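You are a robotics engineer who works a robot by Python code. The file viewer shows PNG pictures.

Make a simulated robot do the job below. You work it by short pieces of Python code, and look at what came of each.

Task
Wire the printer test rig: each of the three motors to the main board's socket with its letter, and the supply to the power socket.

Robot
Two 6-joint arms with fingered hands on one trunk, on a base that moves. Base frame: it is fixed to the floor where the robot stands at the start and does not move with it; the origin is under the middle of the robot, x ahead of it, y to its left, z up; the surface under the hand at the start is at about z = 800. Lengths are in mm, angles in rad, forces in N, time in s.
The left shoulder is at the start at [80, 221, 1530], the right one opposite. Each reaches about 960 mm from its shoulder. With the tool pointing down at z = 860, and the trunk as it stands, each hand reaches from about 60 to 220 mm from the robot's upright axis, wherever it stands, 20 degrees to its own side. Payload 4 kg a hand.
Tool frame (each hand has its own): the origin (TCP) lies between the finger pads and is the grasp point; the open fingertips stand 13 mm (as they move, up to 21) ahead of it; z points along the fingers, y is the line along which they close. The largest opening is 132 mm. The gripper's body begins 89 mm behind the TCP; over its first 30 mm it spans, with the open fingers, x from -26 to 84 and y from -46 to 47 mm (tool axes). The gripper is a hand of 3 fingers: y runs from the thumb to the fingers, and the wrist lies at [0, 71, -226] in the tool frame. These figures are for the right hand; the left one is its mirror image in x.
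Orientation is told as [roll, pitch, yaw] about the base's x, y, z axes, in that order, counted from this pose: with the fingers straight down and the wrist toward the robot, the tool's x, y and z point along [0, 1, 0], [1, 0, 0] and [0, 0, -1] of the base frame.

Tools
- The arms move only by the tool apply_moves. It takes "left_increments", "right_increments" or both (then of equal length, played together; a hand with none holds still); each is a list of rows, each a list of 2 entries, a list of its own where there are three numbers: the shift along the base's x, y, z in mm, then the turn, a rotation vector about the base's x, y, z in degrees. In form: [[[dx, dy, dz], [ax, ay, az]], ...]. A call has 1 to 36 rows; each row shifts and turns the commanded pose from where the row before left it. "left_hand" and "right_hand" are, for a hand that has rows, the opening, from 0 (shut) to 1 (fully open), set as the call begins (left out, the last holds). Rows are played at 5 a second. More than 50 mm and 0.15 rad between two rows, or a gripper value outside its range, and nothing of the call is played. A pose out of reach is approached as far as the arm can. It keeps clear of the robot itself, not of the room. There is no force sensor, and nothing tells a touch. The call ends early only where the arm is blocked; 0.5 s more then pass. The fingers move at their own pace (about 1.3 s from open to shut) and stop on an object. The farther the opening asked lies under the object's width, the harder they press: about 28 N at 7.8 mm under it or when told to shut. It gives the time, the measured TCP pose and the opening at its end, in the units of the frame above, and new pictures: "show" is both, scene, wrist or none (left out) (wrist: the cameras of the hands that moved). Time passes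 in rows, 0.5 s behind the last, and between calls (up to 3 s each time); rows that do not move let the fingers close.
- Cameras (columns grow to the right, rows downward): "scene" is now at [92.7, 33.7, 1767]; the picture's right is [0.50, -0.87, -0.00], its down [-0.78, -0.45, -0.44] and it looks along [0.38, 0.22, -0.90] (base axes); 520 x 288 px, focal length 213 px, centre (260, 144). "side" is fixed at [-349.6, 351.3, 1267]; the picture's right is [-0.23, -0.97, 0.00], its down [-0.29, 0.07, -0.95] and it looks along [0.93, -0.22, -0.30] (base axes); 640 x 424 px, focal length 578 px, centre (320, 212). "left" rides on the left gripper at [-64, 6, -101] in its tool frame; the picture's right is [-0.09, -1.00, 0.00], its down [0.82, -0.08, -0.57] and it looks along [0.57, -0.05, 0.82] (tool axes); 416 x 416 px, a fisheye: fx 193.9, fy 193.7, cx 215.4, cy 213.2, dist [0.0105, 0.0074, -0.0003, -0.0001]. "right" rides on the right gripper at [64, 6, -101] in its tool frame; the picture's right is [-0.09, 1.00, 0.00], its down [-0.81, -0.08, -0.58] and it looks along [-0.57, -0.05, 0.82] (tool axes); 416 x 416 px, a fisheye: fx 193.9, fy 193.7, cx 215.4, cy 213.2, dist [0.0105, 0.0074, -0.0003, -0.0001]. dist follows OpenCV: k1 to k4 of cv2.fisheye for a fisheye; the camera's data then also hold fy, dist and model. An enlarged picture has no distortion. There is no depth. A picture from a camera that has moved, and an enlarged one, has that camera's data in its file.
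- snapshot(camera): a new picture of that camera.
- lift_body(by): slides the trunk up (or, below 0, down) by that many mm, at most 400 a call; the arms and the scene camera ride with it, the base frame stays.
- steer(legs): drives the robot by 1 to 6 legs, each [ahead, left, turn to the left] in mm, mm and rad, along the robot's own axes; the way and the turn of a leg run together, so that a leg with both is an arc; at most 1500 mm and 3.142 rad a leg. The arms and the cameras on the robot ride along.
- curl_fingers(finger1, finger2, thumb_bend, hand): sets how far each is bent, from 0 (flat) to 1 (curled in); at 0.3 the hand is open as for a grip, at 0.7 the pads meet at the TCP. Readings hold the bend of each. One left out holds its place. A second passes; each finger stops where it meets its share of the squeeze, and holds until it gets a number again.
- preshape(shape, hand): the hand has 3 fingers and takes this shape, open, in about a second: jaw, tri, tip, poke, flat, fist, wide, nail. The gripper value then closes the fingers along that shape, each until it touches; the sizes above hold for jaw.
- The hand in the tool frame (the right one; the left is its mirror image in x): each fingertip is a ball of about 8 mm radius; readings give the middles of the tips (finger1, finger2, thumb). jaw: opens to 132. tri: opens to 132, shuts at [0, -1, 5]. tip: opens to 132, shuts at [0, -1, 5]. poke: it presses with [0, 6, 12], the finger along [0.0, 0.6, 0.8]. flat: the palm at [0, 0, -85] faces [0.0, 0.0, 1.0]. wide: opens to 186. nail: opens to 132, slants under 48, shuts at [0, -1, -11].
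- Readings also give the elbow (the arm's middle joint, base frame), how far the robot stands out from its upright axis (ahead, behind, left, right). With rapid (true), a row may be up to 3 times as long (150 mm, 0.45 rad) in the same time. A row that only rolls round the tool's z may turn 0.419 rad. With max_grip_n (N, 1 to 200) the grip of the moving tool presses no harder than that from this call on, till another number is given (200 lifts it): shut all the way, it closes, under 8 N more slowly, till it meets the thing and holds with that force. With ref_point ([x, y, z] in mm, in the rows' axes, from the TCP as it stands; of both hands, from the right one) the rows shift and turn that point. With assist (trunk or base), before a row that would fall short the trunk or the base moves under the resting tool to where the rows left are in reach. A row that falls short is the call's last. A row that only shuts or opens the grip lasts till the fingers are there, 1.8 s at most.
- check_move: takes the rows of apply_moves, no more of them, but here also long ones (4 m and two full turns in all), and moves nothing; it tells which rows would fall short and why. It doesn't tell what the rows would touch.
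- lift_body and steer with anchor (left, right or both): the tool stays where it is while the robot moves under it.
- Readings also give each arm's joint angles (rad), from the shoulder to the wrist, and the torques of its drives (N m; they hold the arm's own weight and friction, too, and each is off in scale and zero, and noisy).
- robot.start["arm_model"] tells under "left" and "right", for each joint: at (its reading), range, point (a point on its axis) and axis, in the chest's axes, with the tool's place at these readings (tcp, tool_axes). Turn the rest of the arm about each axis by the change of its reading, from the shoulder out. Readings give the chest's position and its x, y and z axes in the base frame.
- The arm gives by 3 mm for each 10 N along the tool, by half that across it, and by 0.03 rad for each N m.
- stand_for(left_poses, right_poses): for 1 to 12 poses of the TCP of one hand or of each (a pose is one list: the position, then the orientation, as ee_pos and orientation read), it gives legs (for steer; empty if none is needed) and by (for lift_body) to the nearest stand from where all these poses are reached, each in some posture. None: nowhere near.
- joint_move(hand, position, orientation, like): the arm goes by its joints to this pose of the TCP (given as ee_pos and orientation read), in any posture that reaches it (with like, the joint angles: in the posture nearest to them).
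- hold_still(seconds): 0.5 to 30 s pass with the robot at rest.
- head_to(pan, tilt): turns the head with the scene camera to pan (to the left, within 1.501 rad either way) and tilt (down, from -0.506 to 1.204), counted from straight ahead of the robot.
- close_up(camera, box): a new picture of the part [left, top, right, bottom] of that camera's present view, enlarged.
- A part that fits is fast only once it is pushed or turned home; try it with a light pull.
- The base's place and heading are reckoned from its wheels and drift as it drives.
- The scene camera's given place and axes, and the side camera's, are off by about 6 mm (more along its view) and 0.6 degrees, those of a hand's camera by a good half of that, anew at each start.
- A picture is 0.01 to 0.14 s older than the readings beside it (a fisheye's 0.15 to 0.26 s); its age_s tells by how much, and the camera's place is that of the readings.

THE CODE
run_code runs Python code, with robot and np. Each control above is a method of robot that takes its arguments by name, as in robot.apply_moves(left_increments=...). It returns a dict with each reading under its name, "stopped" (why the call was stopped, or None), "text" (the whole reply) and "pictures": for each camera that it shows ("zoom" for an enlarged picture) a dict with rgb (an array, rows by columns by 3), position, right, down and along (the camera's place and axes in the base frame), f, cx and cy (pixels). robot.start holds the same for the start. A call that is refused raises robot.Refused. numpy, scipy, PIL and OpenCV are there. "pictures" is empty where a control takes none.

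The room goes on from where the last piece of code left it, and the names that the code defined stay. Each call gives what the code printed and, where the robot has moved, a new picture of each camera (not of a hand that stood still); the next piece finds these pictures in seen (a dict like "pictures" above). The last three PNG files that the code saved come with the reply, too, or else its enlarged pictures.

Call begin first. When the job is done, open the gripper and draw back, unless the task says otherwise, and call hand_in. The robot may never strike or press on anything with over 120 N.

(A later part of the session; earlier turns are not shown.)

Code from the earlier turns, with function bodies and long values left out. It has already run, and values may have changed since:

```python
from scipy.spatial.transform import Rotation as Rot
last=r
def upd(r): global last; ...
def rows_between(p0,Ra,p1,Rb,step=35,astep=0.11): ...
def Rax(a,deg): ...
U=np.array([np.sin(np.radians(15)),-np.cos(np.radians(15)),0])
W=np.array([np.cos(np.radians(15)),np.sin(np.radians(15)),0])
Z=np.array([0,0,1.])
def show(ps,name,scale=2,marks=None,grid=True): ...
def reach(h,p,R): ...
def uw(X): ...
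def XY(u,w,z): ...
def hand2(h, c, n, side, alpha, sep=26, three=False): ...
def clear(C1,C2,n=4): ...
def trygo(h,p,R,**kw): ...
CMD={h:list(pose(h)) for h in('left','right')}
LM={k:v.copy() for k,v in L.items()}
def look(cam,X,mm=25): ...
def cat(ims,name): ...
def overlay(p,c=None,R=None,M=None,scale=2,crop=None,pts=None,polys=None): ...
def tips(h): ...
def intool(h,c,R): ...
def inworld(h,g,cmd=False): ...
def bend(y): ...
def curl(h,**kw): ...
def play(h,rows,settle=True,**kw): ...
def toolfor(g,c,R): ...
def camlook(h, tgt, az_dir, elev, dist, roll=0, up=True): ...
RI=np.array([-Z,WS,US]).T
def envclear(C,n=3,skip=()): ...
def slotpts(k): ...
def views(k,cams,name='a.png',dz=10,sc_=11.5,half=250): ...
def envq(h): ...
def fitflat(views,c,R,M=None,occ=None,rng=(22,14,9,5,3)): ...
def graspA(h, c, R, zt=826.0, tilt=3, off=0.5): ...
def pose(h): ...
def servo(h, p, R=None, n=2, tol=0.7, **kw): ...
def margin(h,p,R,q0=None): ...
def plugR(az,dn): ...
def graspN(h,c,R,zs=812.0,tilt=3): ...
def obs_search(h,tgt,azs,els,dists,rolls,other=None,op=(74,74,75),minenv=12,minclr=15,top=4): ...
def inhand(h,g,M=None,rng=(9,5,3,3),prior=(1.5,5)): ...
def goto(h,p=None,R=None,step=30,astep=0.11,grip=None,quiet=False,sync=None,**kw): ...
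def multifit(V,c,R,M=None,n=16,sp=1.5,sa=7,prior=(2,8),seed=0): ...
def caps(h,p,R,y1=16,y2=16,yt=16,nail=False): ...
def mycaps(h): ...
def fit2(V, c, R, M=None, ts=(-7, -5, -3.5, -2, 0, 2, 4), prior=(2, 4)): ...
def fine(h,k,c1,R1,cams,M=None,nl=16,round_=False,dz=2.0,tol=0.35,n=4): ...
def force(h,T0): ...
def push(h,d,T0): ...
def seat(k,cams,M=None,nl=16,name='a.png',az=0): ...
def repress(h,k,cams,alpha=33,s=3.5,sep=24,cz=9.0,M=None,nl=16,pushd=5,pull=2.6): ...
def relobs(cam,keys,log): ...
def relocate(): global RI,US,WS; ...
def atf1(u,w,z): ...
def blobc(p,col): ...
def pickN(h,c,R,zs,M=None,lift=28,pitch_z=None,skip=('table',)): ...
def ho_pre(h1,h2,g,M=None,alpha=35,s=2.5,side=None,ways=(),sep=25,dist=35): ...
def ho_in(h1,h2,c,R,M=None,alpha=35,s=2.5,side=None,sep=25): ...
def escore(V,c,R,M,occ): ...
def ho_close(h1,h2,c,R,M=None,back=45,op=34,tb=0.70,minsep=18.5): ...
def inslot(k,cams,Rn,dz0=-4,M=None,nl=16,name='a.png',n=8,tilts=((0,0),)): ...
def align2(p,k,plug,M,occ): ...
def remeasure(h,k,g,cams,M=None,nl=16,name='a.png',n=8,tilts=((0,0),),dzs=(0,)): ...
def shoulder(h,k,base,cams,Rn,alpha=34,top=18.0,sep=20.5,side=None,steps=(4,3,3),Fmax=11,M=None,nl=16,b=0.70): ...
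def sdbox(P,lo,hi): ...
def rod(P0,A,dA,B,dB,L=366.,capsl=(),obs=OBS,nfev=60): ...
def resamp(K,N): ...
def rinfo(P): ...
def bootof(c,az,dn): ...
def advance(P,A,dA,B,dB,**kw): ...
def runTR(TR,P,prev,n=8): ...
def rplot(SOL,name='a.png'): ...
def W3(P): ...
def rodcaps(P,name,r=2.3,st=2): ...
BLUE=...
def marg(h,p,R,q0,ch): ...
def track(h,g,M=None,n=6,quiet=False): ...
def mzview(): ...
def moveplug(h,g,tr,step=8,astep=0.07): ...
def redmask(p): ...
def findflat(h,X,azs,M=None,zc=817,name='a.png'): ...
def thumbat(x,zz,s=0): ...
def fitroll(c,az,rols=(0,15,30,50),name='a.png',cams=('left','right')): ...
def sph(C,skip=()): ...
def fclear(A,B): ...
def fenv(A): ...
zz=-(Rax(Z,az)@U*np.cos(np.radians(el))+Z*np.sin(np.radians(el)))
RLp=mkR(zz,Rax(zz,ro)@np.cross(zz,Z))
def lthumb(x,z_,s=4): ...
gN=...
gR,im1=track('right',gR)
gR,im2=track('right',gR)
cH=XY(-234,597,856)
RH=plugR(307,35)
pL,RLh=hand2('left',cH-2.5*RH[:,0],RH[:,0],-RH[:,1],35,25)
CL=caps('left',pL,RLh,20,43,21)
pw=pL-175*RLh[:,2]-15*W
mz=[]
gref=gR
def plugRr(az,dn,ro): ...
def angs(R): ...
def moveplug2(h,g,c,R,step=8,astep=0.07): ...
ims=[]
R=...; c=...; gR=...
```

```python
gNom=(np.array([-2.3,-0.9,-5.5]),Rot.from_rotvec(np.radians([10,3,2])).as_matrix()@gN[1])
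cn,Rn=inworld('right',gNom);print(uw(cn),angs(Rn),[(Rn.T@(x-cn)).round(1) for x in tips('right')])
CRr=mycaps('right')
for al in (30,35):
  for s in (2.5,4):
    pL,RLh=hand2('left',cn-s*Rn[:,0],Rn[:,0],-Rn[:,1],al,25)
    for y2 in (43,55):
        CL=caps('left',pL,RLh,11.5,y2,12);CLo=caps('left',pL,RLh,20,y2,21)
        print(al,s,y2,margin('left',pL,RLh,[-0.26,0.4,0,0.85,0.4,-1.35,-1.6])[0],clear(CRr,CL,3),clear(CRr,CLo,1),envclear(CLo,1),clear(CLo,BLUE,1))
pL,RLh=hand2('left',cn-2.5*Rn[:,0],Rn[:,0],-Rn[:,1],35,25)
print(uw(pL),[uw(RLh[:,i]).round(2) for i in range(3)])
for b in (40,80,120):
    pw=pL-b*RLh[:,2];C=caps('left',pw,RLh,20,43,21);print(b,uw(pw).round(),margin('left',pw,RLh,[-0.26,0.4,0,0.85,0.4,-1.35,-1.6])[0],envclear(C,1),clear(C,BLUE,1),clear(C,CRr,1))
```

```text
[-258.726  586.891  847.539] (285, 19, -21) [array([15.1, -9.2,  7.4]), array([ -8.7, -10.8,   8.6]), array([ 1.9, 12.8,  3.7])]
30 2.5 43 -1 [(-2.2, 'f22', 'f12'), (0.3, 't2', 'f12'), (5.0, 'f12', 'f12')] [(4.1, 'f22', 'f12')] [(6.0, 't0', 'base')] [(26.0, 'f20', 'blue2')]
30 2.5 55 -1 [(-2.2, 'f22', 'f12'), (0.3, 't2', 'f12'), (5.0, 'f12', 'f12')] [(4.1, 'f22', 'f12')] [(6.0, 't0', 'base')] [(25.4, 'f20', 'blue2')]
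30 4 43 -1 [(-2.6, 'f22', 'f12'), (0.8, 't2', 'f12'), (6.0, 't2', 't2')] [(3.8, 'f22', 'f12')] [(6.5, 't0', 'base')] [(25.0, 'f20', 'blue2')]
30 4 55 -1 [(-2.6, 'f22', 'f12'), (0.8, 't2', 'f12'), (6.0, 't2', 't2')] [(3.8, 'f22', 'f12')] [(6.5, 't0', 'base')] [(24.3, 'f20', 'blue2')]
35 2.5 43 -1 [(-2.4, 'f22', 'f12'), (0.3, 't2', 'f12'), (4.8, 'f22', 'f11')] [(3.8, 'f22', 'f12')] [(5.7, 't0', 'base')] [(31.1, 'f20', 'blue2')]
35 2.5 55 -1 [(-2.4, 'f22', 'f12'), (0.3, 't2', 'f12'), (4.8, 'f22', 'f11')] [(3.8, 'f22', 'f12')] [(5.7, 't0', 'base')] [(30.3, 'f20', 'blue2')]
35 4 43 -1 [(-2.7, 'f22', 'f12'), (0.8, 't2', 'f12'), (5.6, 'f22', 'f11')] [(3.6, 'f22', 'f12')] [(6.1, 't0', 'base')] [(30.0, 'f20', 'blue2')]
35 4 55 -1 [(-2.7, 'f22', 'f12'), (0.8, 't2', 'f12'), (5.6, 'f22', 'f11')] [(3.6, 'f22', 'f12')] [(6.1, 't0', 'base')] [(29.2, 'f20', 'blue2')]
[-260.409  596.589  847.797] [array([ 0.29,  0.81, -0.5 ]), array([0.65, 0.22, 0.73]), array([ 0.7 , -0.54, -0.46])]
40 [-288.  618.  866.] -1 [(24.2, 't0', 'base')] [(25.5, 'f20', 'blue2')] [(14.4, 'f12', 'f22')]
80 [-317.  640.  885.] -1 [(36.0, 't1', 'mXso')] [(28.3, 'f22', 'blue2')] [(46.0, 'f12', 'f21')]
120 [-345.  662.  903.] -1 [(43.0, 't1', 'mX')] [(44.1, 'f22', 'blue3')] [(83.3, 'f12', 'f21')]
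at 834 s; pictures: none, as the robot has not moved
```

```python
print(last['chest position'])
t=last['right_fingertips']
for pos,an in [((-252,588,852),(295,19,-21)),((-248,590,853),(300,19,-21)),((-245,592,854),(305,19,-21)),((-242,594,855),(310,19,-21)),((-250,589,853),(297,27,-15)),((-246,591,854),(303,27,-15)),((-250,589,853),(297,27,-28))]:
    cn,Rn=XY(*pos),plugRr(*an);p,Rt=toolfor(gNom,cn,Rn);C=caps('right',p,Rt,11,11,13,nail=True)
    pL,RLh=hand2('left',cn-2.5*Rn[:,0],Rn[:,0],-Rn[:,1],35,25);CL=caps('left',pL,RLh,20,43,21);ms=[]
    for dz in (0,-30,25):
        ch=np.array(last['chest position'])+dz*Z
        ms.append([marg('left',pL-b*RLh[:,2],RLh,np.array([-0.26,0.4,0,0.85,0.4,-1.35,-1.6]),ch)[0] for b in (0,40,70)])
    print(pos,an,'R',margin('right',p,Rt)[0],envclear(C,1),clear(C,BLUE,1)[0][0],'| L',ms,envclear(CL,1),clear(CL,BLUE,1)[0][0])
```

```text
[23.4, 329.2, 1505.0]
(-252, 588, 852) (295, 19, -21) R 0.95 [(1.8, 't0', 'socks')] 26.9 | L [[-1, -1, -1], [0.18, 0.38, 0.32], [-1, -1, -1]] [(9.9, 't0', 'base')] 33.6
(-248, 590, 853) (300, 19, -21) R 0.94 [(1.9, 't0', 'socks')] 16.5 | L [[-1, -1, 0.24], [0.41, 0.31, 0.25], [-1, -1, -1]] [(10.9, 't0', 'base')] 33.2
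(-245, 592, 854) (305, 19, -21) R 0.93 [(2.9, 't0', 'socks')] 6.9 | L [[-1, 0.43, 0.35], [0.37, 0.28, 0.22], [-1, -1, -1]] [(11.9, 't0', 'base')] 32.7
(-242, 594, 855) (310, 19, -21) R 0.83 [(3.9, 't0', 'socks')] -2.4 | L [[0.48, 0.39, 0.31], [0.36, 0.27, 0.2], [-1, 0.37, 0.44]] [(12.9, 't0', 'base')] 32.3
(-250, 589, 853) (297, 27, -15) R 1.0 [(8.4, 't0', 'socks')] 39.6 | L [[0.49, 0.46, 0.39], [0.41, 0.33, 0.27], [-1, 0.29, 0.46]] [(11.1, 't0', 'base')] 40.8
(-246, 591, 854) (303, 27, -15) R 1.02 [(9.0, 't0', 'socks')] 28.6 | L [[0.53, 0.43, 0.36], [0.4, 0.31, 0.25], [0.34, 0.54, 0.46]] [(12.1, 't0', 'base')] 40.8
(-250, 589, 853) (297, 27, -28) R 0.93 [(-5.2, 't0', 'socks')] 18.3 | L [[0.44, 0.32, 0.24], [0.29, 0.2, 0.13], [-1, 0.46, 0.36]] [(18.4, 't2', 'base')] 36.5
at 834 s; pictures: none, as the robot has not moved
```

```python
def pathclear(h,p0,R0,p1,R1,op,others,nail=False):
    rows=rows_between(p0,R0,p1,R1,15,0.08);p_,R_=p0.copy(),R0.copy();mc=[99]*len(others);me=99;SO=[sph(o) for o in others]
    for d,a in rows:
        p_=p_+d;R_=Rot.from_rotvec(np.radians(a)).as_matrix()@R_;A=sph(caps(h,p_,R_,*op,nail=nail))
        mc=[min(m,fclear(A,o)) for m,o in zip(mc,SO)];me=min(me,fenv(A))
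    return round(float(me),1),[round(float(m),1) for m in mc]
def other(h): return 'left' if h=='right' else 'right'
def safego(h,p,R,extra=None,minc=6,step=25,**kw):
    t=last[h+'_fingertips'];op=(t[0][1],t[1][1],-t[2][1]);nail=t[2][2]<-6 and last[h+'_shape']=='nail'
    me,mc=pathclear(h,CMD[h][0],CMD[h][1],p,R,op,[mycaps(other(h))]+([extra] if extra else [BLUE]),nail)
    if min([me]+mc)<minc: print('UNSAFE',uw(p).round(),me,mc);return False
    print('  clear',me,mc);return trygo(h,p,R,step=step,quiet=True,**kw)
cH,RH=XY(-250,589,854),plugRr(297,25,-17)
pL,RLh=hand2('left',cH-2.5*RH[:,0],RH[:,0],-RH[:,1],35,25)
ok=safego('left',XY(-400,580,950),RLh)
ok=ok and safego('left',pL-75*RLh[:,2]-8*W,RLh)
c,R=inworld('right',gR);zl=look('left',c,26);zr=look('right',c,22)
c1,R1,qf=fit2([zl,zr],c,R,ts=(-3,-1.5,0,1.5));print(angs(R1),qf,[(R1.T@(x-c1)).round(1) for x in tips('right')])
cat([overlay(zl,c1,R1,scale=1.3),overlay(zr,c1,R1,scale=1.3)],'a.png');print(last['left_joint angles'])
```

```text
clear 99.0 [99.0, 99.0]
  clear 49.8 [27.7, 45.6]
(291, 8, -17) (86, 1.01, 0.56, np.float64(0.41), np.float64(0.49)) [array([15.3, -9.4,  4.7]), array([ -7.8, -10.2,  10.9]), array([ 2. , 13.5,  3.8])]
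[-0.155, 0.492, 0.0, 0.794, 0.302, -1.688, -1.545]
at 840 s; pictures: scene, left, side, a.png
```

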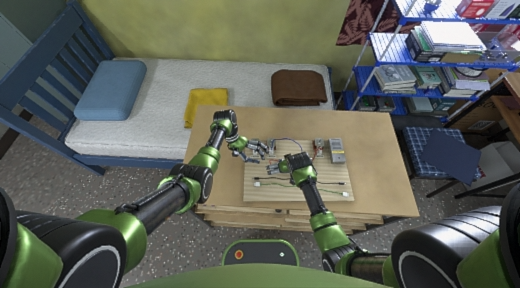

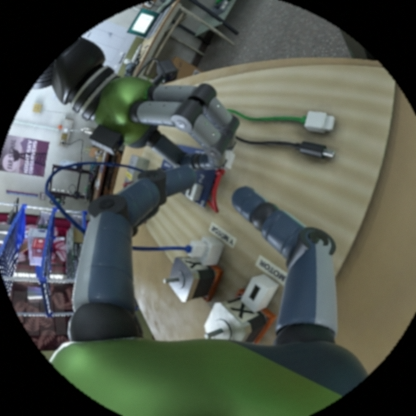

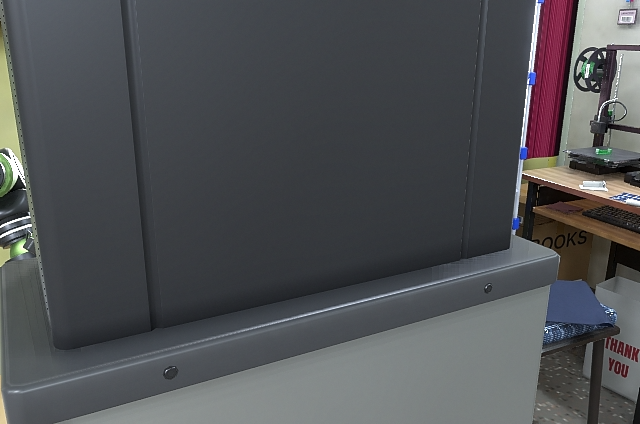

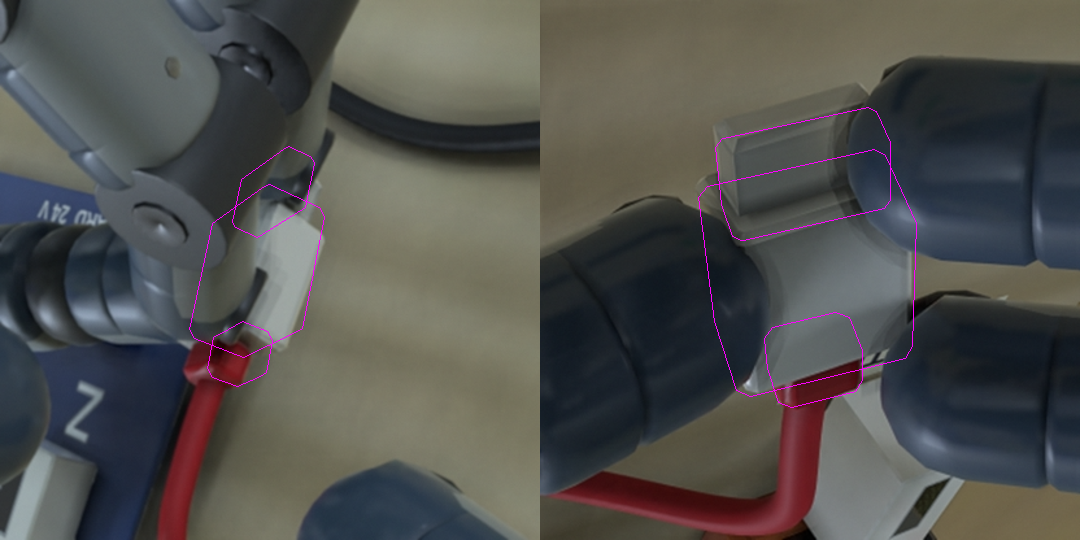

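```python
moveplug2('right',gNom,cH,RH,step=4,astep=0.04)
cn,Rn=inworld('right',gNom);zl=look('left',cn,22);zr=look('right',cn,20);best=[]
for rol in (5,15,25):
  for pit in (-5,-12):
    R0=Rax(Rn[:,1],pit)@Rax(Rn[:,0],rol)@Rn
    r=multifit([zl,zr],cn-1.0*Rn[:,2],R0,n=5,sp=1.0,sa=4,prior=(2,5));best.append((r[2][-1],rol,pit,r))
best.sort(key=lambda t:-t[0])
for b in best[:4]: print(b[:3],angs(b[3][1]),(Rn.T@(b[3][0]-cn)).round(1),b[3][2])
c1,R1,_=best[0][3];print(angs(Rn),[(R1.T@(x-c1)).round(1) for x in tips('right')],last['right_fingertips'])
cat([overlay(zl,c1,R1,scale=1.4),overlay(zr,c1,R1,scale=1.4)],'a.png')
```

```text
margin 1.01 [(7.0, 't0', 'socks')] [(35.4, 'palm', 'blue15')]
(0.61, 5, -5) (297, 20, -6) [-0.6  0.3 -0.4] (95, 0.45, 0.84, 0.61)
(0.61, 15, -5) (297, 20, -6) [-0.6  0.3 -0.4] (96, 0.46, 0.79, 0.61)
(0.6, 15, -12) (297, 20, -6) [-0.6  0.3 -0.4] (94, 0.5, 0.86, 0.6)
(0.6, 25, -5) (297, 20, -6) [-0.6  0.3 -0.4] (95, 0.46, 0.83, 0.6)
(297, 25, -17) [array([16.4, -7.8,  8.1]), array([-7. , -9.9, 11.4]), array([ 3. , 14.5,  1.8])] [[12.1, 10.3, -11.4], [-11.6, 11.7, -10.6], [0.2, -13.7, -13.0]]
at 844 s; pictures: scene, right, side, a.png
```

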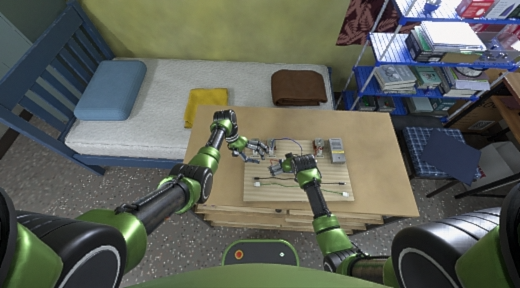

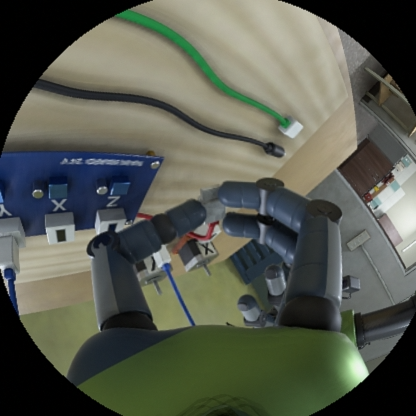

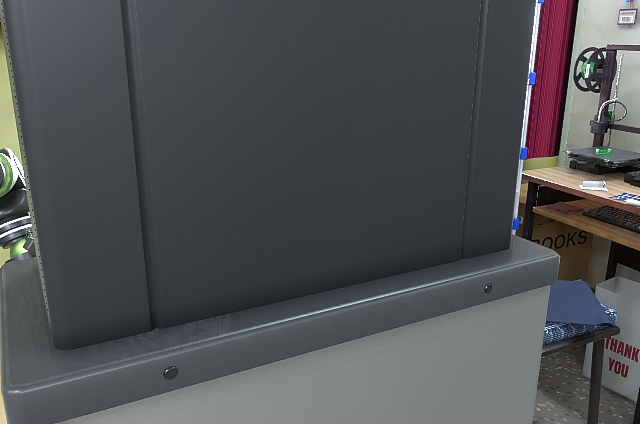

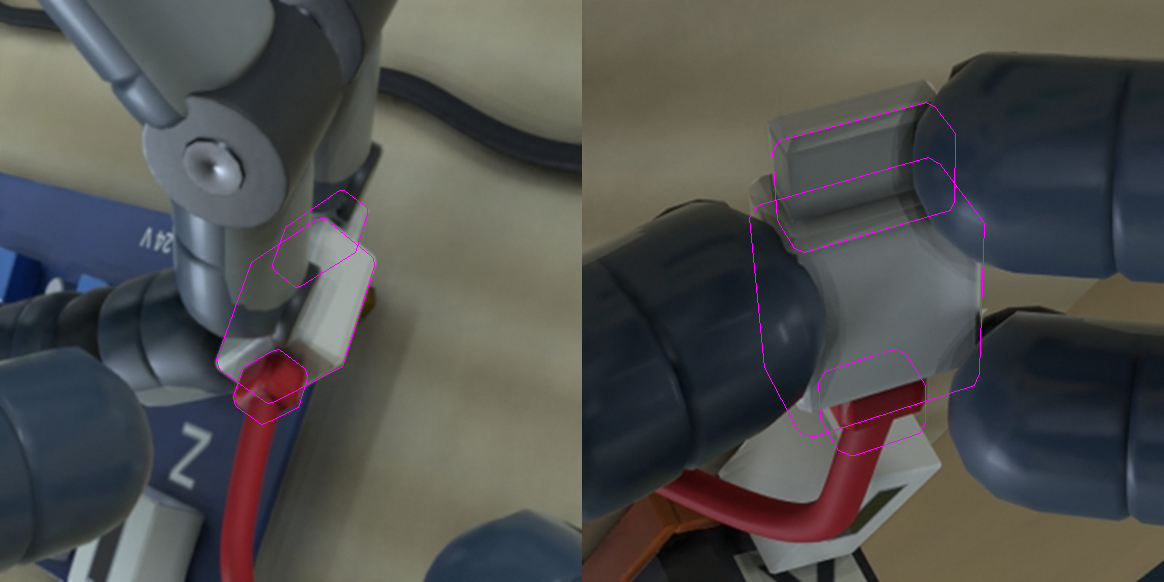

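```python
RG=plugRr(297,23,-13);s_=3.0
pL,RLh=hand2('left',c1-s_*R1[:,0],RG[:,0],-RG[:,1],35,24)
t=last['left_fingertips'];CL=caps('left',pL,RLh,t[0][1],t[1][1],-t[2][1]);print(t,envclear(CL,2),clear(CL,mycaps('right'),3),clear(CL,BLUE,1))
if trygo('left',pL-35*RLh[:,2],RLh,step=15,quiet=True):
    zl=look('left',c1,22);zr=look('right',c1,20)
    c1,R1,qf=multifit([zl,zr],c1,R1,n=8,sp=1.0,sa=3,prior=(2,4));print(angs(R1),qf,uw(c1))
    cat([overlay(zl,c1,R1,scale=1.3),overlay(zr,c1,R1,scale=1.3)],'a.png')
    pL,RLh=hand2('left',c1-s_*R1[:,0],RG[:,0],-RG[:,1],35,24)
    goto('left',pL-14*RLh[:,2],RLh,step=8,quiet=True);servo('left',pL,RLh,step=4)
    print(clear(mycaps('left'),mycaps('right'),2),[(R1.T@(x-c1)).round(1) for x in tips('left')])
    zl=look('left',c1,26);zr=look('right',c1,26)
    cat([overlay(zl,c1,R1,scale=1.4,pts=tips('left')),overlay(zr,c1,R1,scale=1.4,pts=tips('left'))],'b.png')
```

```text
[[-11.6, 20.5, 6.0], [12.0, 44.2, 5.0], [-0.5, -19.8, 3.6]] [(7.4, 't0', 'base'), (8.9, 't1', 'base')] [(3.3, 'f12', 'f22'), (6.4, 'f12', 't2'), (10.3, 'f11', 'f22')] [(36.4, 'f20', 'blue2')]
(298, 20, -8) (135, 0.45, 0.81, 0.7) [-249.859  588.681  851.615]
!! ['left hand out of reach, approached as far as the arm can: row 1 (row 1: the arm is stretched; short by 4.0 mm and 0.0 rad)']
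left at uw [-254.1  595.6  852.9] err [-1.8 -3.8  1.1] [ 0.  -0.2  0. ] q [-0.26  0.68  0.    0.27  0.4  -1.37 -1.62]
left servo at [-253.4  597.4  853.7] err [-0.  -0.9  1.1] q [-0.26  0.71  0.    0.22  0.4  -1.34 -1.63]
[(2.4, 'f12', 'f22'), (5.6, 'f12', 't2')] [array([-3.8,  5.7, 21.5]), array([-22.1,  33. ,  29.6]), array([ -1.8,  -6.7, -18. ])]
at 852 s; pictures: scene, left, side, a.png, b.png
```

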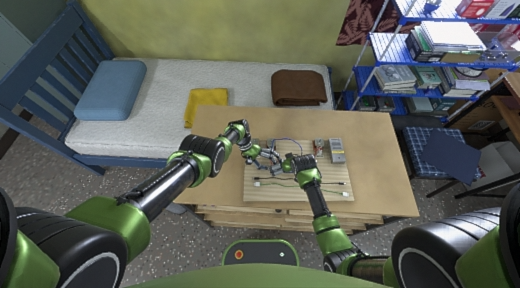

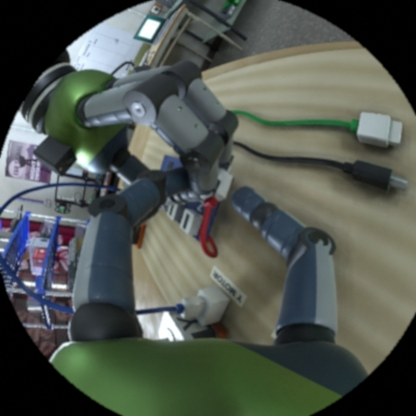

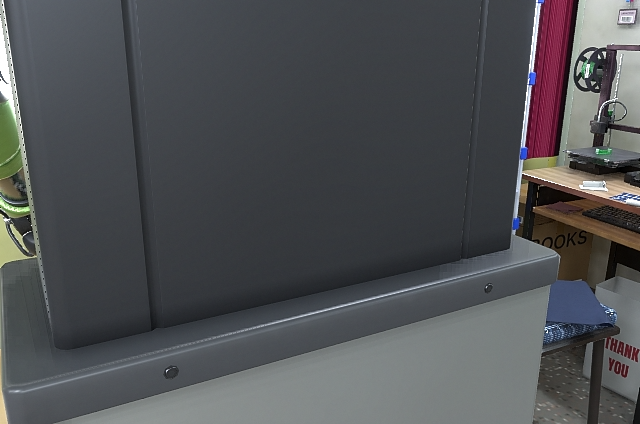

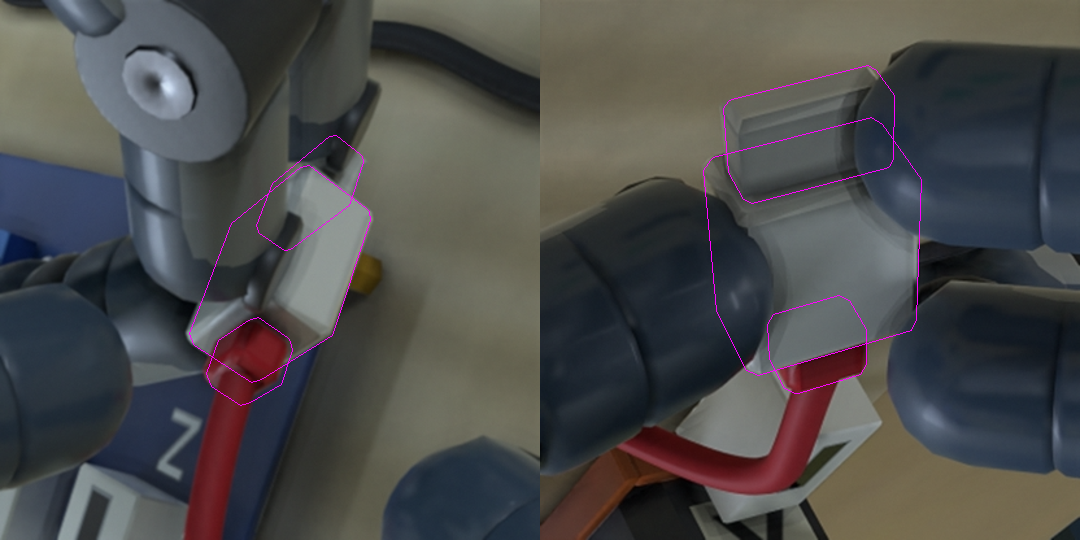

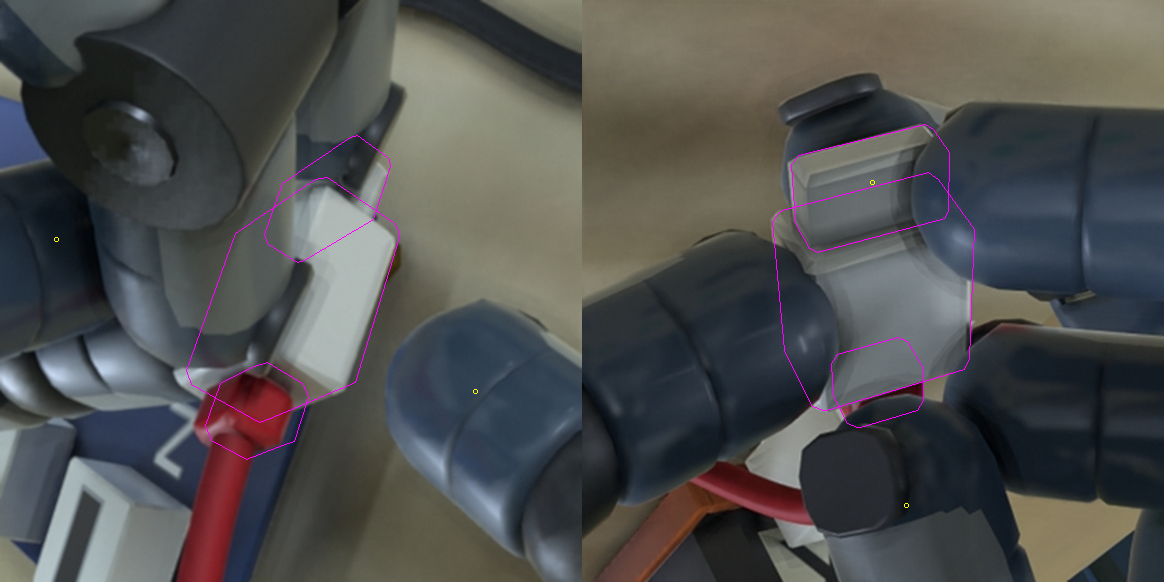

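```python
def both(name,mm=24):
    zl=look('left',c1,mm);zr=look('right',c1,mm);cat([overlay(zl,c1,R1,scale=1.3),overlay(zr,c1,R1,scale=1.3)],name)
    print('  L',[(R1.T@(x-c1)).round(1) for x in tips('left')],'R',[(R1.T@(x-c1)).round(1) for x in tips('right')])
curl('left',thumb_bend=0.675);curl('left',thumb_bend=0.70);upd(robot.hold_still(seconds=0.5));both('a.png')
print(last['right_bend'],last['right_fingertips'])
```

```text
left tips [[-11.7, 20.0, 5.1], [12.0, 44.2, 5.0], [0.0, -14.3, 4.1]] [0.63, 0.48, 0.67]
left tips [[-11.7, 20.0, 5.1], [12.0, 44.2, 5.0], [0.4, -8.3, 3.2]] [0.63, 0.48, 0.69]
  L [array([-3.7,  5.2, 21.2]), array([-22. ,  32.6,  29.3]), array([ -2.1,  -0.3, -10.4])] R [array([16.7, -7.8,  9.7]), array([-6.7, -9.9, 13.2]), array([ 2.8, 14. ,  4.5])]
[0.73, 0.73, 0.54] [[12.1, 10.3, -11.4], [-11.6, 11.7, -10.6], [-0.4, -12.9, -13.1]]
at 855 s; pictures: scene, left, side, a.png
```

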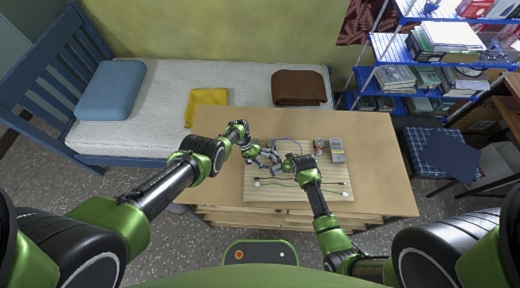

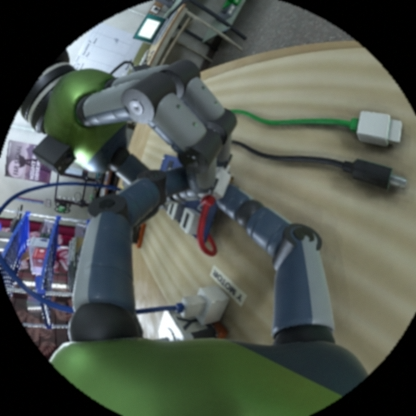

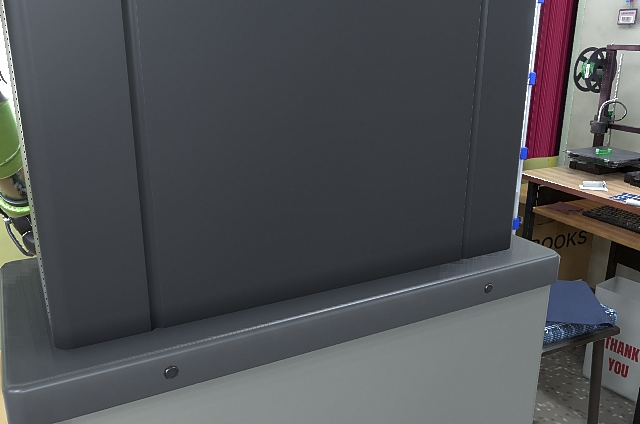

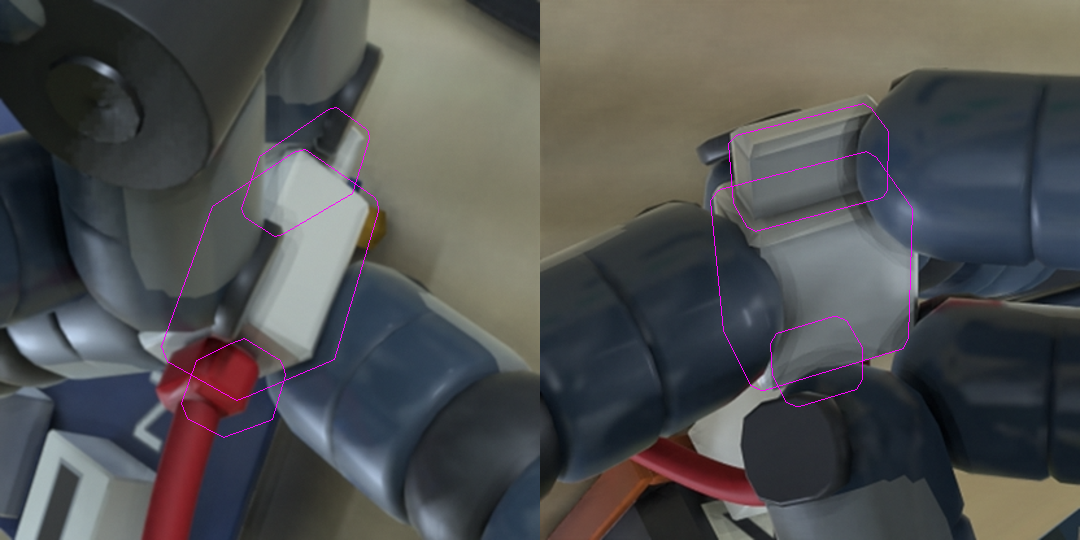

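```python
curl('right',finger2=0.47);upd(robot.hold_still(seconds=0.5));both('a.png')
```

```text
right tips [[12.7, 11.8, -9.6], [-11.8, 30.3, -6.2], [-0.1, -12.1, -13.5]] [0.73, 0.59, 0.55]
  L [array([-3.7,  4.4, 22.7]), array([-22. ,  31.8,  30.8]), array([-3.2, -2.2, -8.9])] R [array([13.4, -8.5,  8.4]), array([ -8.7, -28.5,  15.7]), array([ 0.7, 13.7,  4.7])]
at 859 s; pictures: scene, left, side, a.png
```

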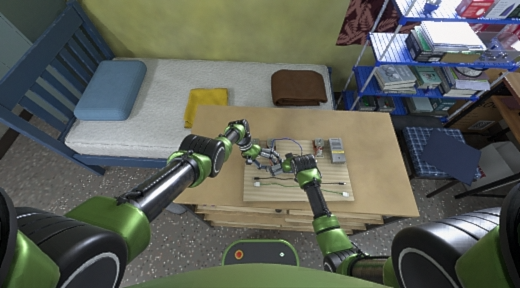

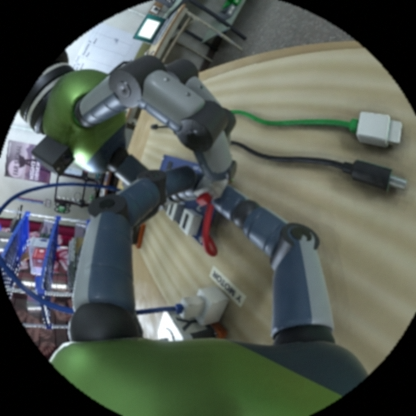

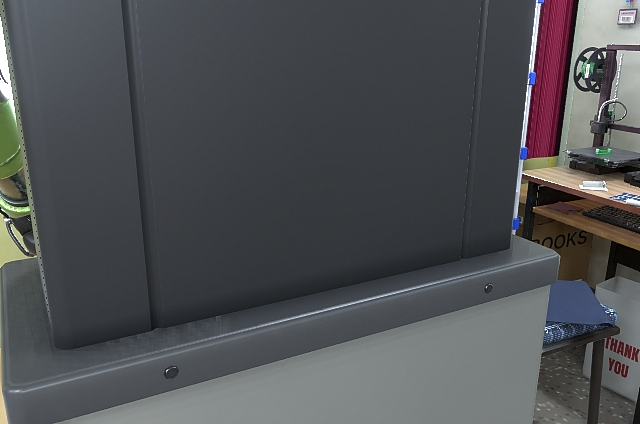

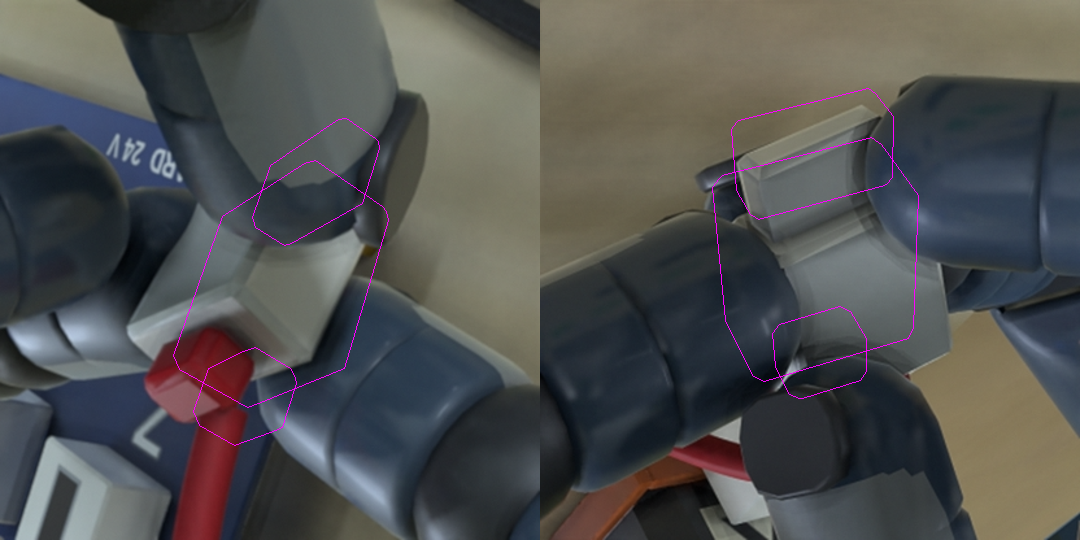

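```python
curl('left',finger1=0.76);upd(robot.hold_still(seconds=0.8))
t=np.array(last['left_fingertips']);print('sep',np.linalg.norm(t[0]-t[2]).round(1),t)
zl=look('left',c1,22);zr=look('right',c1,22);best=[]
for yaw in (0,12):
  for rol in (-10,0):
    R0=Rax(R1[:,2],yaw)@Rax(R1[:,0],rol)@R1
    r=multifit([zl,zr],c1+2*R1[:,2]-1.5*R1[:,1],R0,n=6,sp=1.2,sa=4,prior=(2,5));best.append((r[2][-1],yaw,rol,r))
best.sort(key=lambda t:-t[0])
for b in best[:3]: print(b[:3],angs(b[3][1]),uw(b[3][0]).round(1),b[3][2])
c1,R1,_=best[0][3];both('a.png')
```

```text
left tips [[-12.3, 2.9, -0.1], [12.0, 44.2, 5.0], [0.0, -16.2, 4.2]] [0.73, 0.48, 0.65]
sep 23.1 [[-12.3   2.9  -0.1]
 [ 12.   44.2   5. ]
 [  0.  -16.2   4.2]]
(0.46, 0, 0) (296, 27, -19) [-251.2  586.5  853.3] (85, 1.0, 0.55, 0.46)
(0.44, 0, -10) (298, 23, -19) [-251.3  587.2  854. ] (76, 0.93, 0.58, 0.44)
(0.43, 12, 0) (309, 25, -7) [-250.9  586.7  851. ] (78, 0.99, 0.59, 0.43)
  L [array([-5.3, -6. ,  5.6]), array([-26.9,  28.7,  31.2]), array([ -0.9,  -0.4, -16.4])] R [array([12. , -1.4,  9.4]), array([-11.2, -33.1,   3.1]), array([-1.4, 14.2,  6.5])]
at 861 s; pictures: scene, right, left, side, a.png
```

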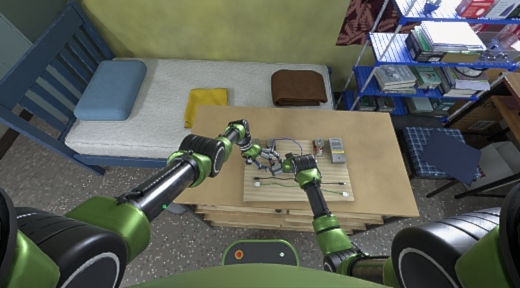

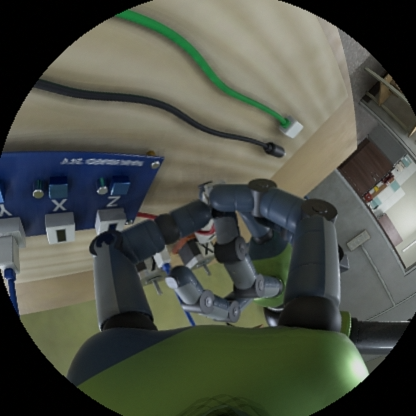

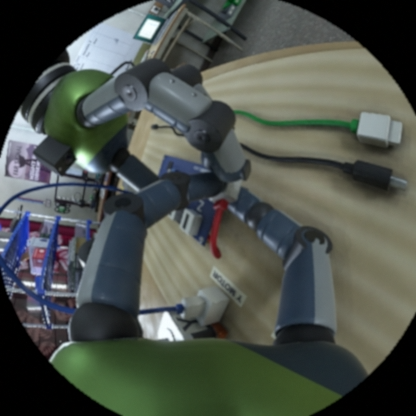

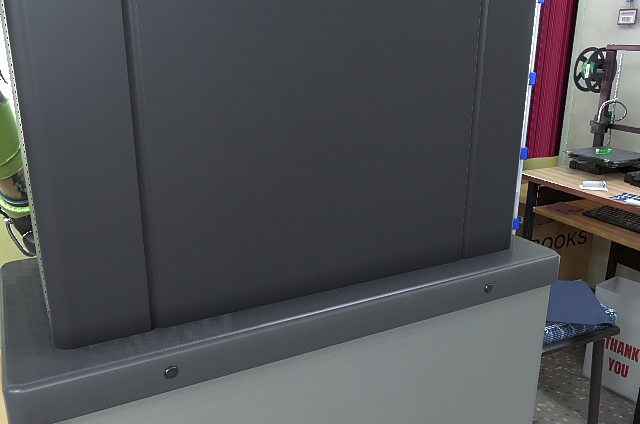

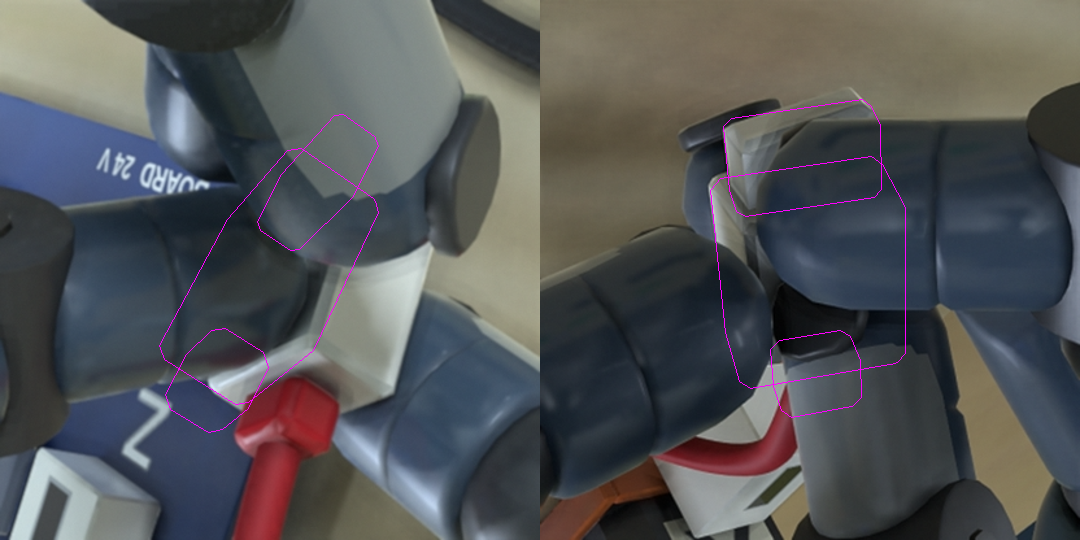

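```python
pr,Rr=CMD['right']
goto('right',pr-10*Rr[:,2]+2*Rr[:,0],step=4,quiet=True,sync=False)
play('right',[[[0,0,0],[0,0,0]]]*2,right_hand=40/132,max_grip_n=200)
pr,Rr=CMD['right'];safego('right',pr-38*Rr[:,2]+14*Rr[:,0],Rr,step=10,minc=0)
t=np.array(last['left_fingertips']);print('sep',np.linalg.norm(t[0]-t[2]).round(1),t)
tp=tips('left');mid=(tp[0]+tp[2])/2;bb=(tp[0]-tp[2])/np.linalg.norm(tp[0]-tp[2])
zl=look('left',mid,22);zr=look('right',mid,22);best=[]
for yaw in (-8,5,18):
    nn=Rax(bb,yaw)@(R1[:,0]-bb*(bb@R1[:,0]));nn/=np.linalg.norm(nn);R0=np.array([nn,np.cross(bb,nn),bb]).T
    r=multifit([zl,zr],mid+2*nn,R0,n=10,sp=1.8,sa=5,prior=(2,5));best.append((r[2][-1],yaw,r))
best.sort(key=lambda t:-t[0])
for b in best[:3]: print(b[:2],angs(b[2][1]),uw(b[2][0]).round(1),b[2][2])
c1,R1,_=best[0][2];both('a.png')
```

```text
clear 17.5 [9.1, 25.8]
sep 23.1 [[-12.3   2.9  -0.1]
 [ 12.   44.2   5. ]
 [  0.  -16.2   4.2]]
(0.78, -8) (300, 22, -4) [-255.2  587.9  849.3] (186, 0.62, 0.84, 0.78)
(0.78, 5) (300, 22, -4) [-255.2  587.9  849.3] (181, 0.54, 0.84, 0.78)
(0.78, 18) (300, 22, -3) [-255.2  587.9  849.3] (180, 0.49, 0.83, 0.78)
  L [array([-3.4, -1.7, 12.6]), array([-20.6,  39.1,  31.5]), array([ -1.3,  -1.6, -10.5])] R [array([36.9,  1.1, 63.3]), array([13.2,  1.3, 66. ]), array([24.4, 53.6, 41.1])]
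at 867 s; pictures: scene, right, side, a.png
```

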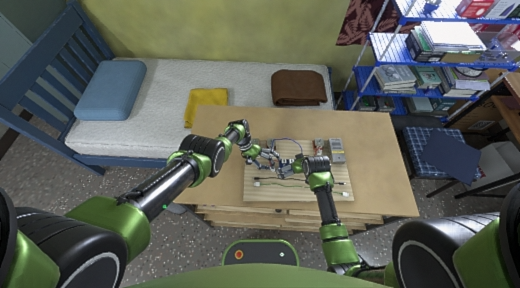

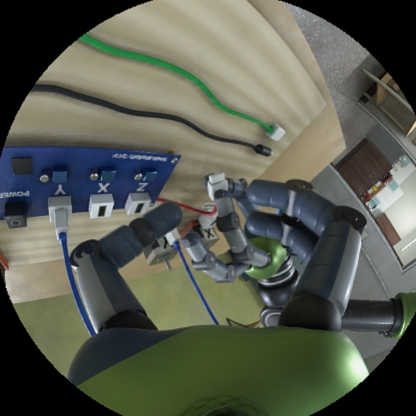

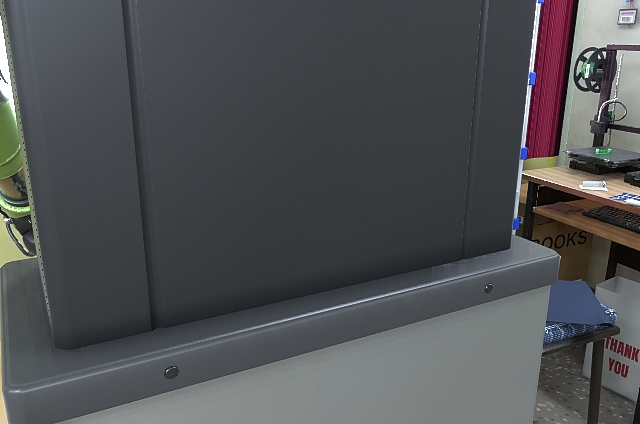

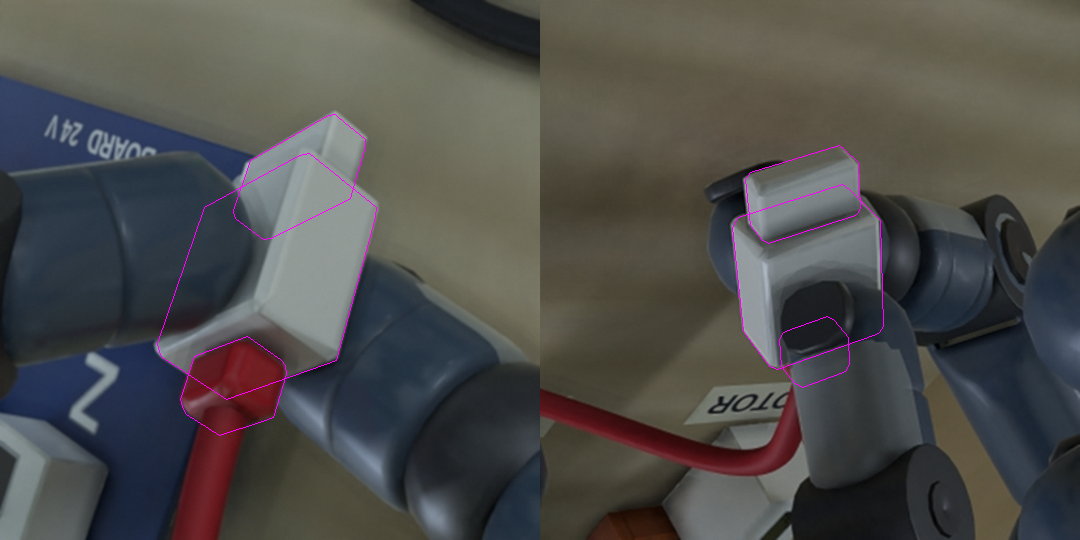

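```python
GL=intool('left',c1,R1);print(GL[0].round(1));t=last['left_fingertips'];opL=(t[0][1],t[1][1],-t[2][1])
pf,Rf_=toolfor(GL,LM['bZ']+9*Z,RI);print(uw(pf).round(1),[uw(Rf_[:,i]).round(2) for i in range(3)])
Cf=caps('left',pf,Rf_,*opL);print(envclear(Cf,5),clear(Cf,BLUE,3),margin('left',pf,Rf_,[-0.7,0.5,0,0.9,-0.6,-1.5,0])[0])
Ch=caps('left',pf+12*Z,Rf_,*opL)
TL=[((-243,597,853),(312,38,-2)),((-228,609,855),(328,55,0)),((-213,621,856),(345,73,0)),((-200,630,855),(360,88,0))]
q=np.array(last['left_joint angles'])
for pos,an in TL:
    p,Rt=toolfor(GL,XY(*pos),plugRr(*an));m,q=margin('left',p,Rt,q);C=caps('left',p,Rt,*opL);print(pos,an,m,envclear(C,1),clear(C,BLUE,1),clear(C,mycaps('right'),1))
O=obs_search('right',LM['bZ']+10*Z,[-40,-32,-24,-16],[22,28,35],[230,260],[-30,-15,0,15,30],Cf+Ch+BLUE,top=10,minenv=12,minclr=12)
```

```text
[-5.6 -7.2  5. ]
[-195.2  635.8  850.3] [array([-0.58,  0.66,  0.49]), array([0.81, 0.54, 0.23]), array([-0.11,  0.53, -0.84])]
[(-3.1, 'f12', 'socks'), (-0.9, 't2', 'socks'), (9.9, 'f12', 'pcb'), (10.6, 't1', 'socks'), (12.1, 't2', 'pcb')] [(17.9, 'f10', 'blue18'), (18.6, 'f11', 'blue18'), (19.2, 'f10', 'blue17')] 0.39
(-243, 597, 853) (312, 38, -2) 0.54 [(22.3, 't0', 'base')] [(47.2, 'f20', 'blue3')] [(24.1, 'f11', 'f22')]
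(-228, 609, 855) (328, 55, 0) 0.57 [(23.2, 'f12', 'socks')] [(55.7, 'f20', 'blue4')] [(10.8, 'cam', 'f21')]
(-213, 621, 856) (345, 73, 0) 0.42 [(14.7, 'f12', 'socks')] [(47.3, 'f21', 'blue17')] [(-26.8, 'cam', 'f10')]
(-200, 630, 855) (360, 88, 0) 0.3 [(10.6, 'f12', 'socks')] [(21.4, 'f10', 'blue17')] [(-50.6, 'wr', 'wr')]
((-40, 22, 260, 0), 0.45, 48.5, 15.1) [-97. 546. 891.]
((-40, 22, 260, -15), 0.24, 46.2, 20.5) [-96. 547. 891.]
at 867 s; pictures: none, as the robot has not moved
```

```python
pr,Rr=CMD['right'];po,Ro=camlook('right',LM['bZ']+10*Z,Rax(Z,-38)@U,22,262,-5)
ok=safego('right',pr+50*U-60*W+15*Z,Rr)
ok=ok and safego('right',po+20*Z-25*W+10*U,Ro)
if ok:
    upd(robot.preshape(shape='jaw',hand='right'));upd(robot.hold_still(seconds=0.7))
    ok=safego('right',po,Ro)
print(clear(mycaps('right'),Cf+Ch,2),clear(mycaps('right'),BLUE,1))
def track2(h,g,name=None,n=8,cams=('left','right'),M=None):
    c,R=inworld(h,g);V=[look(cam,c,24) for cam in cams];c,R,qf=multifit(V,c,R,M,n=n,sp=1.0,sa=4,prior=(2,5));g2=intool(h,c,R)
    print(uw(c).round(1),angs(R),qf,g2[0].round(1),'turned',np.degrees(R.T@pose(h)[1]@Rot.from_matrix(g2[1]@g[1].T).as_rotvec()).round(0),last[h+'_fingertips'])
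    ims=[overlay(v,c,R,M,scale=0.9) for v in V]
    if name: cat(ims,name)
    return g2,ims
IM=[]
for pos,an in TL[:2]:
    if not ok: break
    p,Rt=toolfor(GL,XY(*pos),plugRr(*an));ok=safego('left',p,Rt,step=6,astep=0.06,sync=False)
    GL,ims=track2('left',GL);IM+=ims
cat(IM,'a.png');cat([mzview()],'b.png')
```

```text
clear 36.6 [43.2, 29.9]
  clear 69.7 [99.0, 80.7]
NO: right hand would fall short: row 4 (row 4: the arm would meet the robot's body; short by 13.0 mm and 0.087 rad; the last pose is in reach with the trunk moved by 50.0 mm; with assist the robot looks for a place from which the rows are in reach)
[(-1.4, 't2', 'cam'), (0.7, 't1', 'cam')] [(81.2, 't0', 'blue17')]
Traceback (most recent call last):
  File "code176", line 19, in <module>
    cat(IM,'a.png');cat([mzview()],'b.png')
    ~~~^^^^^^^^^^^^
  File "code20", line 28, in cat
    out=Image.new('RGB',(sum(i.width for i in ims),max(i.height for i in ims)));x=0
                                                   ~~~^^^^^^^^^^^^^^^^^^^^^^^
ValueError: max() iterable argument is empty
at 869 s; pictures: scene, right, side
```

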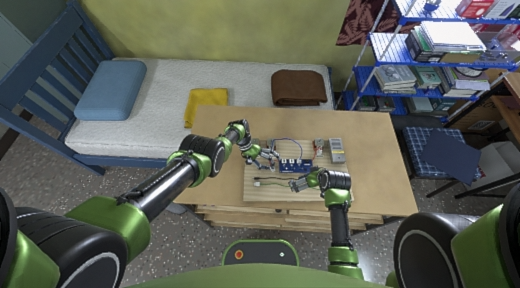

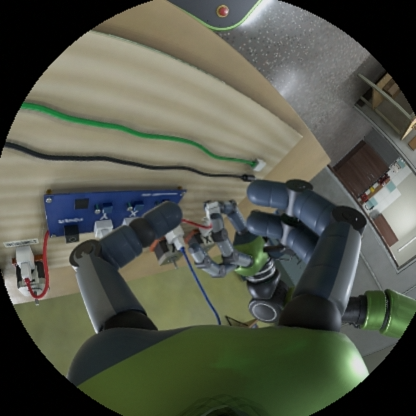

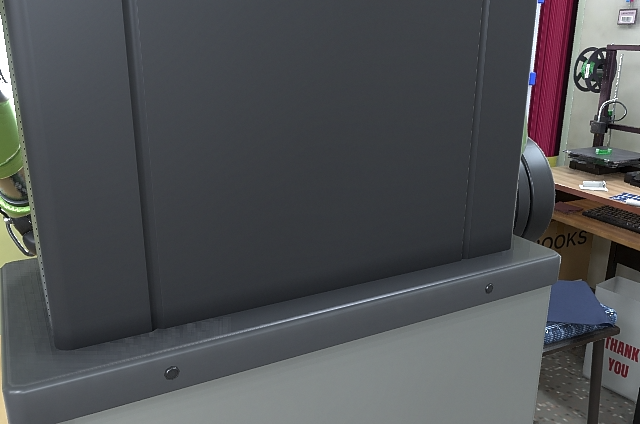

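```python
SO=sph(Cf+Ch+BLUE);cands=[]
for op in ((74,74,74),(45,45,45)):
  for az in (-45,-35,-25,-15):
    for el in (20,27,34,40):
      for ds in (240,270,300):
        for ro in (-30,-15,0,15,30):
            p,R=camlook('right',LM['bZ']+10*Z,Rax(Z,az)@U,el,ds,ro);A=sph(caps('right',p,R,*op))
            if fenv(A)<12: continue
            hc=fclear(A,SO)
            if hc<12: continue
            m,q=margin('right',p,R)
            if m<0.1: continue
            cands.append((ds+2*el,op[0],az,el,ds,ro,round(float(hc)),m,p,R,q))
cands.sort(key=lambda t:t[0]);print(len(cands),last['right_joint angles']);good=[]
for cnd in cands[:60]:
    ok,tx=reach('right',cnd[8],cnd[9])
    if ok: good.append(cnd);print(cnd[1:8],cnd[10].round(1),uw(cnd[8]).round())
    if len(good)>11: break
```

```text
62 [0.091, -0.358, 0.0, 1.909, 0.131, -1.042, -2.136]
(74, -45, 20, 240, -30, 22, 0.67) [-0.  -0.5  0.   1.8 -1.2 -0.1 -1.4] [-115.  552.  880.]
(74, -45, 20, 240, -15, 15, 0.71) [ 0.  -0.4  0.   1.8 -0.3 -0.3 -2.2] [-116.  551.  879.]
(45, -45, 20, 240, -30, 15, 0.67) [-0.  -0.5  0.   1.8 -1.2 -0.1 -1.4] [-115.  552.  880.]
(74, -45, 20, 270, -30, 42, 0.55) [ 0.1 -0.5  0.   1.8 -0.2 -0.1 -2.5] [-96. 532. 890.]
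(74, -45, 20, 270, -15, 35, 0.51) [ 0.2 -0.5  0.   1.9  0.  -0.3 -2.5] [-96. 531. 889.]
(74, -45, 20, 270, 0, 28, 0.57) [ 0.2 -0.4  0.   1.9  0.1 -0.6 -2.4] [-97. 530. 889.]
(74, -45, 20, 270, 15, 20, 0.66) [ 0.3 -0.4  0.   1.9  0.2 -0.9 -2.3] [-98. 529. 890.]
(74, -45, 20, 270, 30, 13, 0.75) [ 0.3 -0.3  0.   1.8  0.2 -1.1 -2.3] [-99. 528. 890.]
(74, -35, 20, 270, 0, 21, 0.13) [ 0.3 -0.3  0.   1.8  0.4 -0.7 -2.9] [-81. 549. 889.]
(74, -15, 20, 270, 30, 17, 0.17) [ 0.4  0.1  0.   1.4  0.4 -1.3 -2.8] [-61. 591. 890.]
(45, -45, 20, 270, -30, 26, 0.55) [ 0.1 -0.5  0.   1.8 -0.2 -0.1 -2.5] [-96. 532. 890.]
(45, -45, 20, 270, -15, 18, 0.51) [ 0.2 -0.5  0.   1.9  0.  -0.3 -2.5] [-96. 531. 889.]
at 869 s; pictures: scene, side
```

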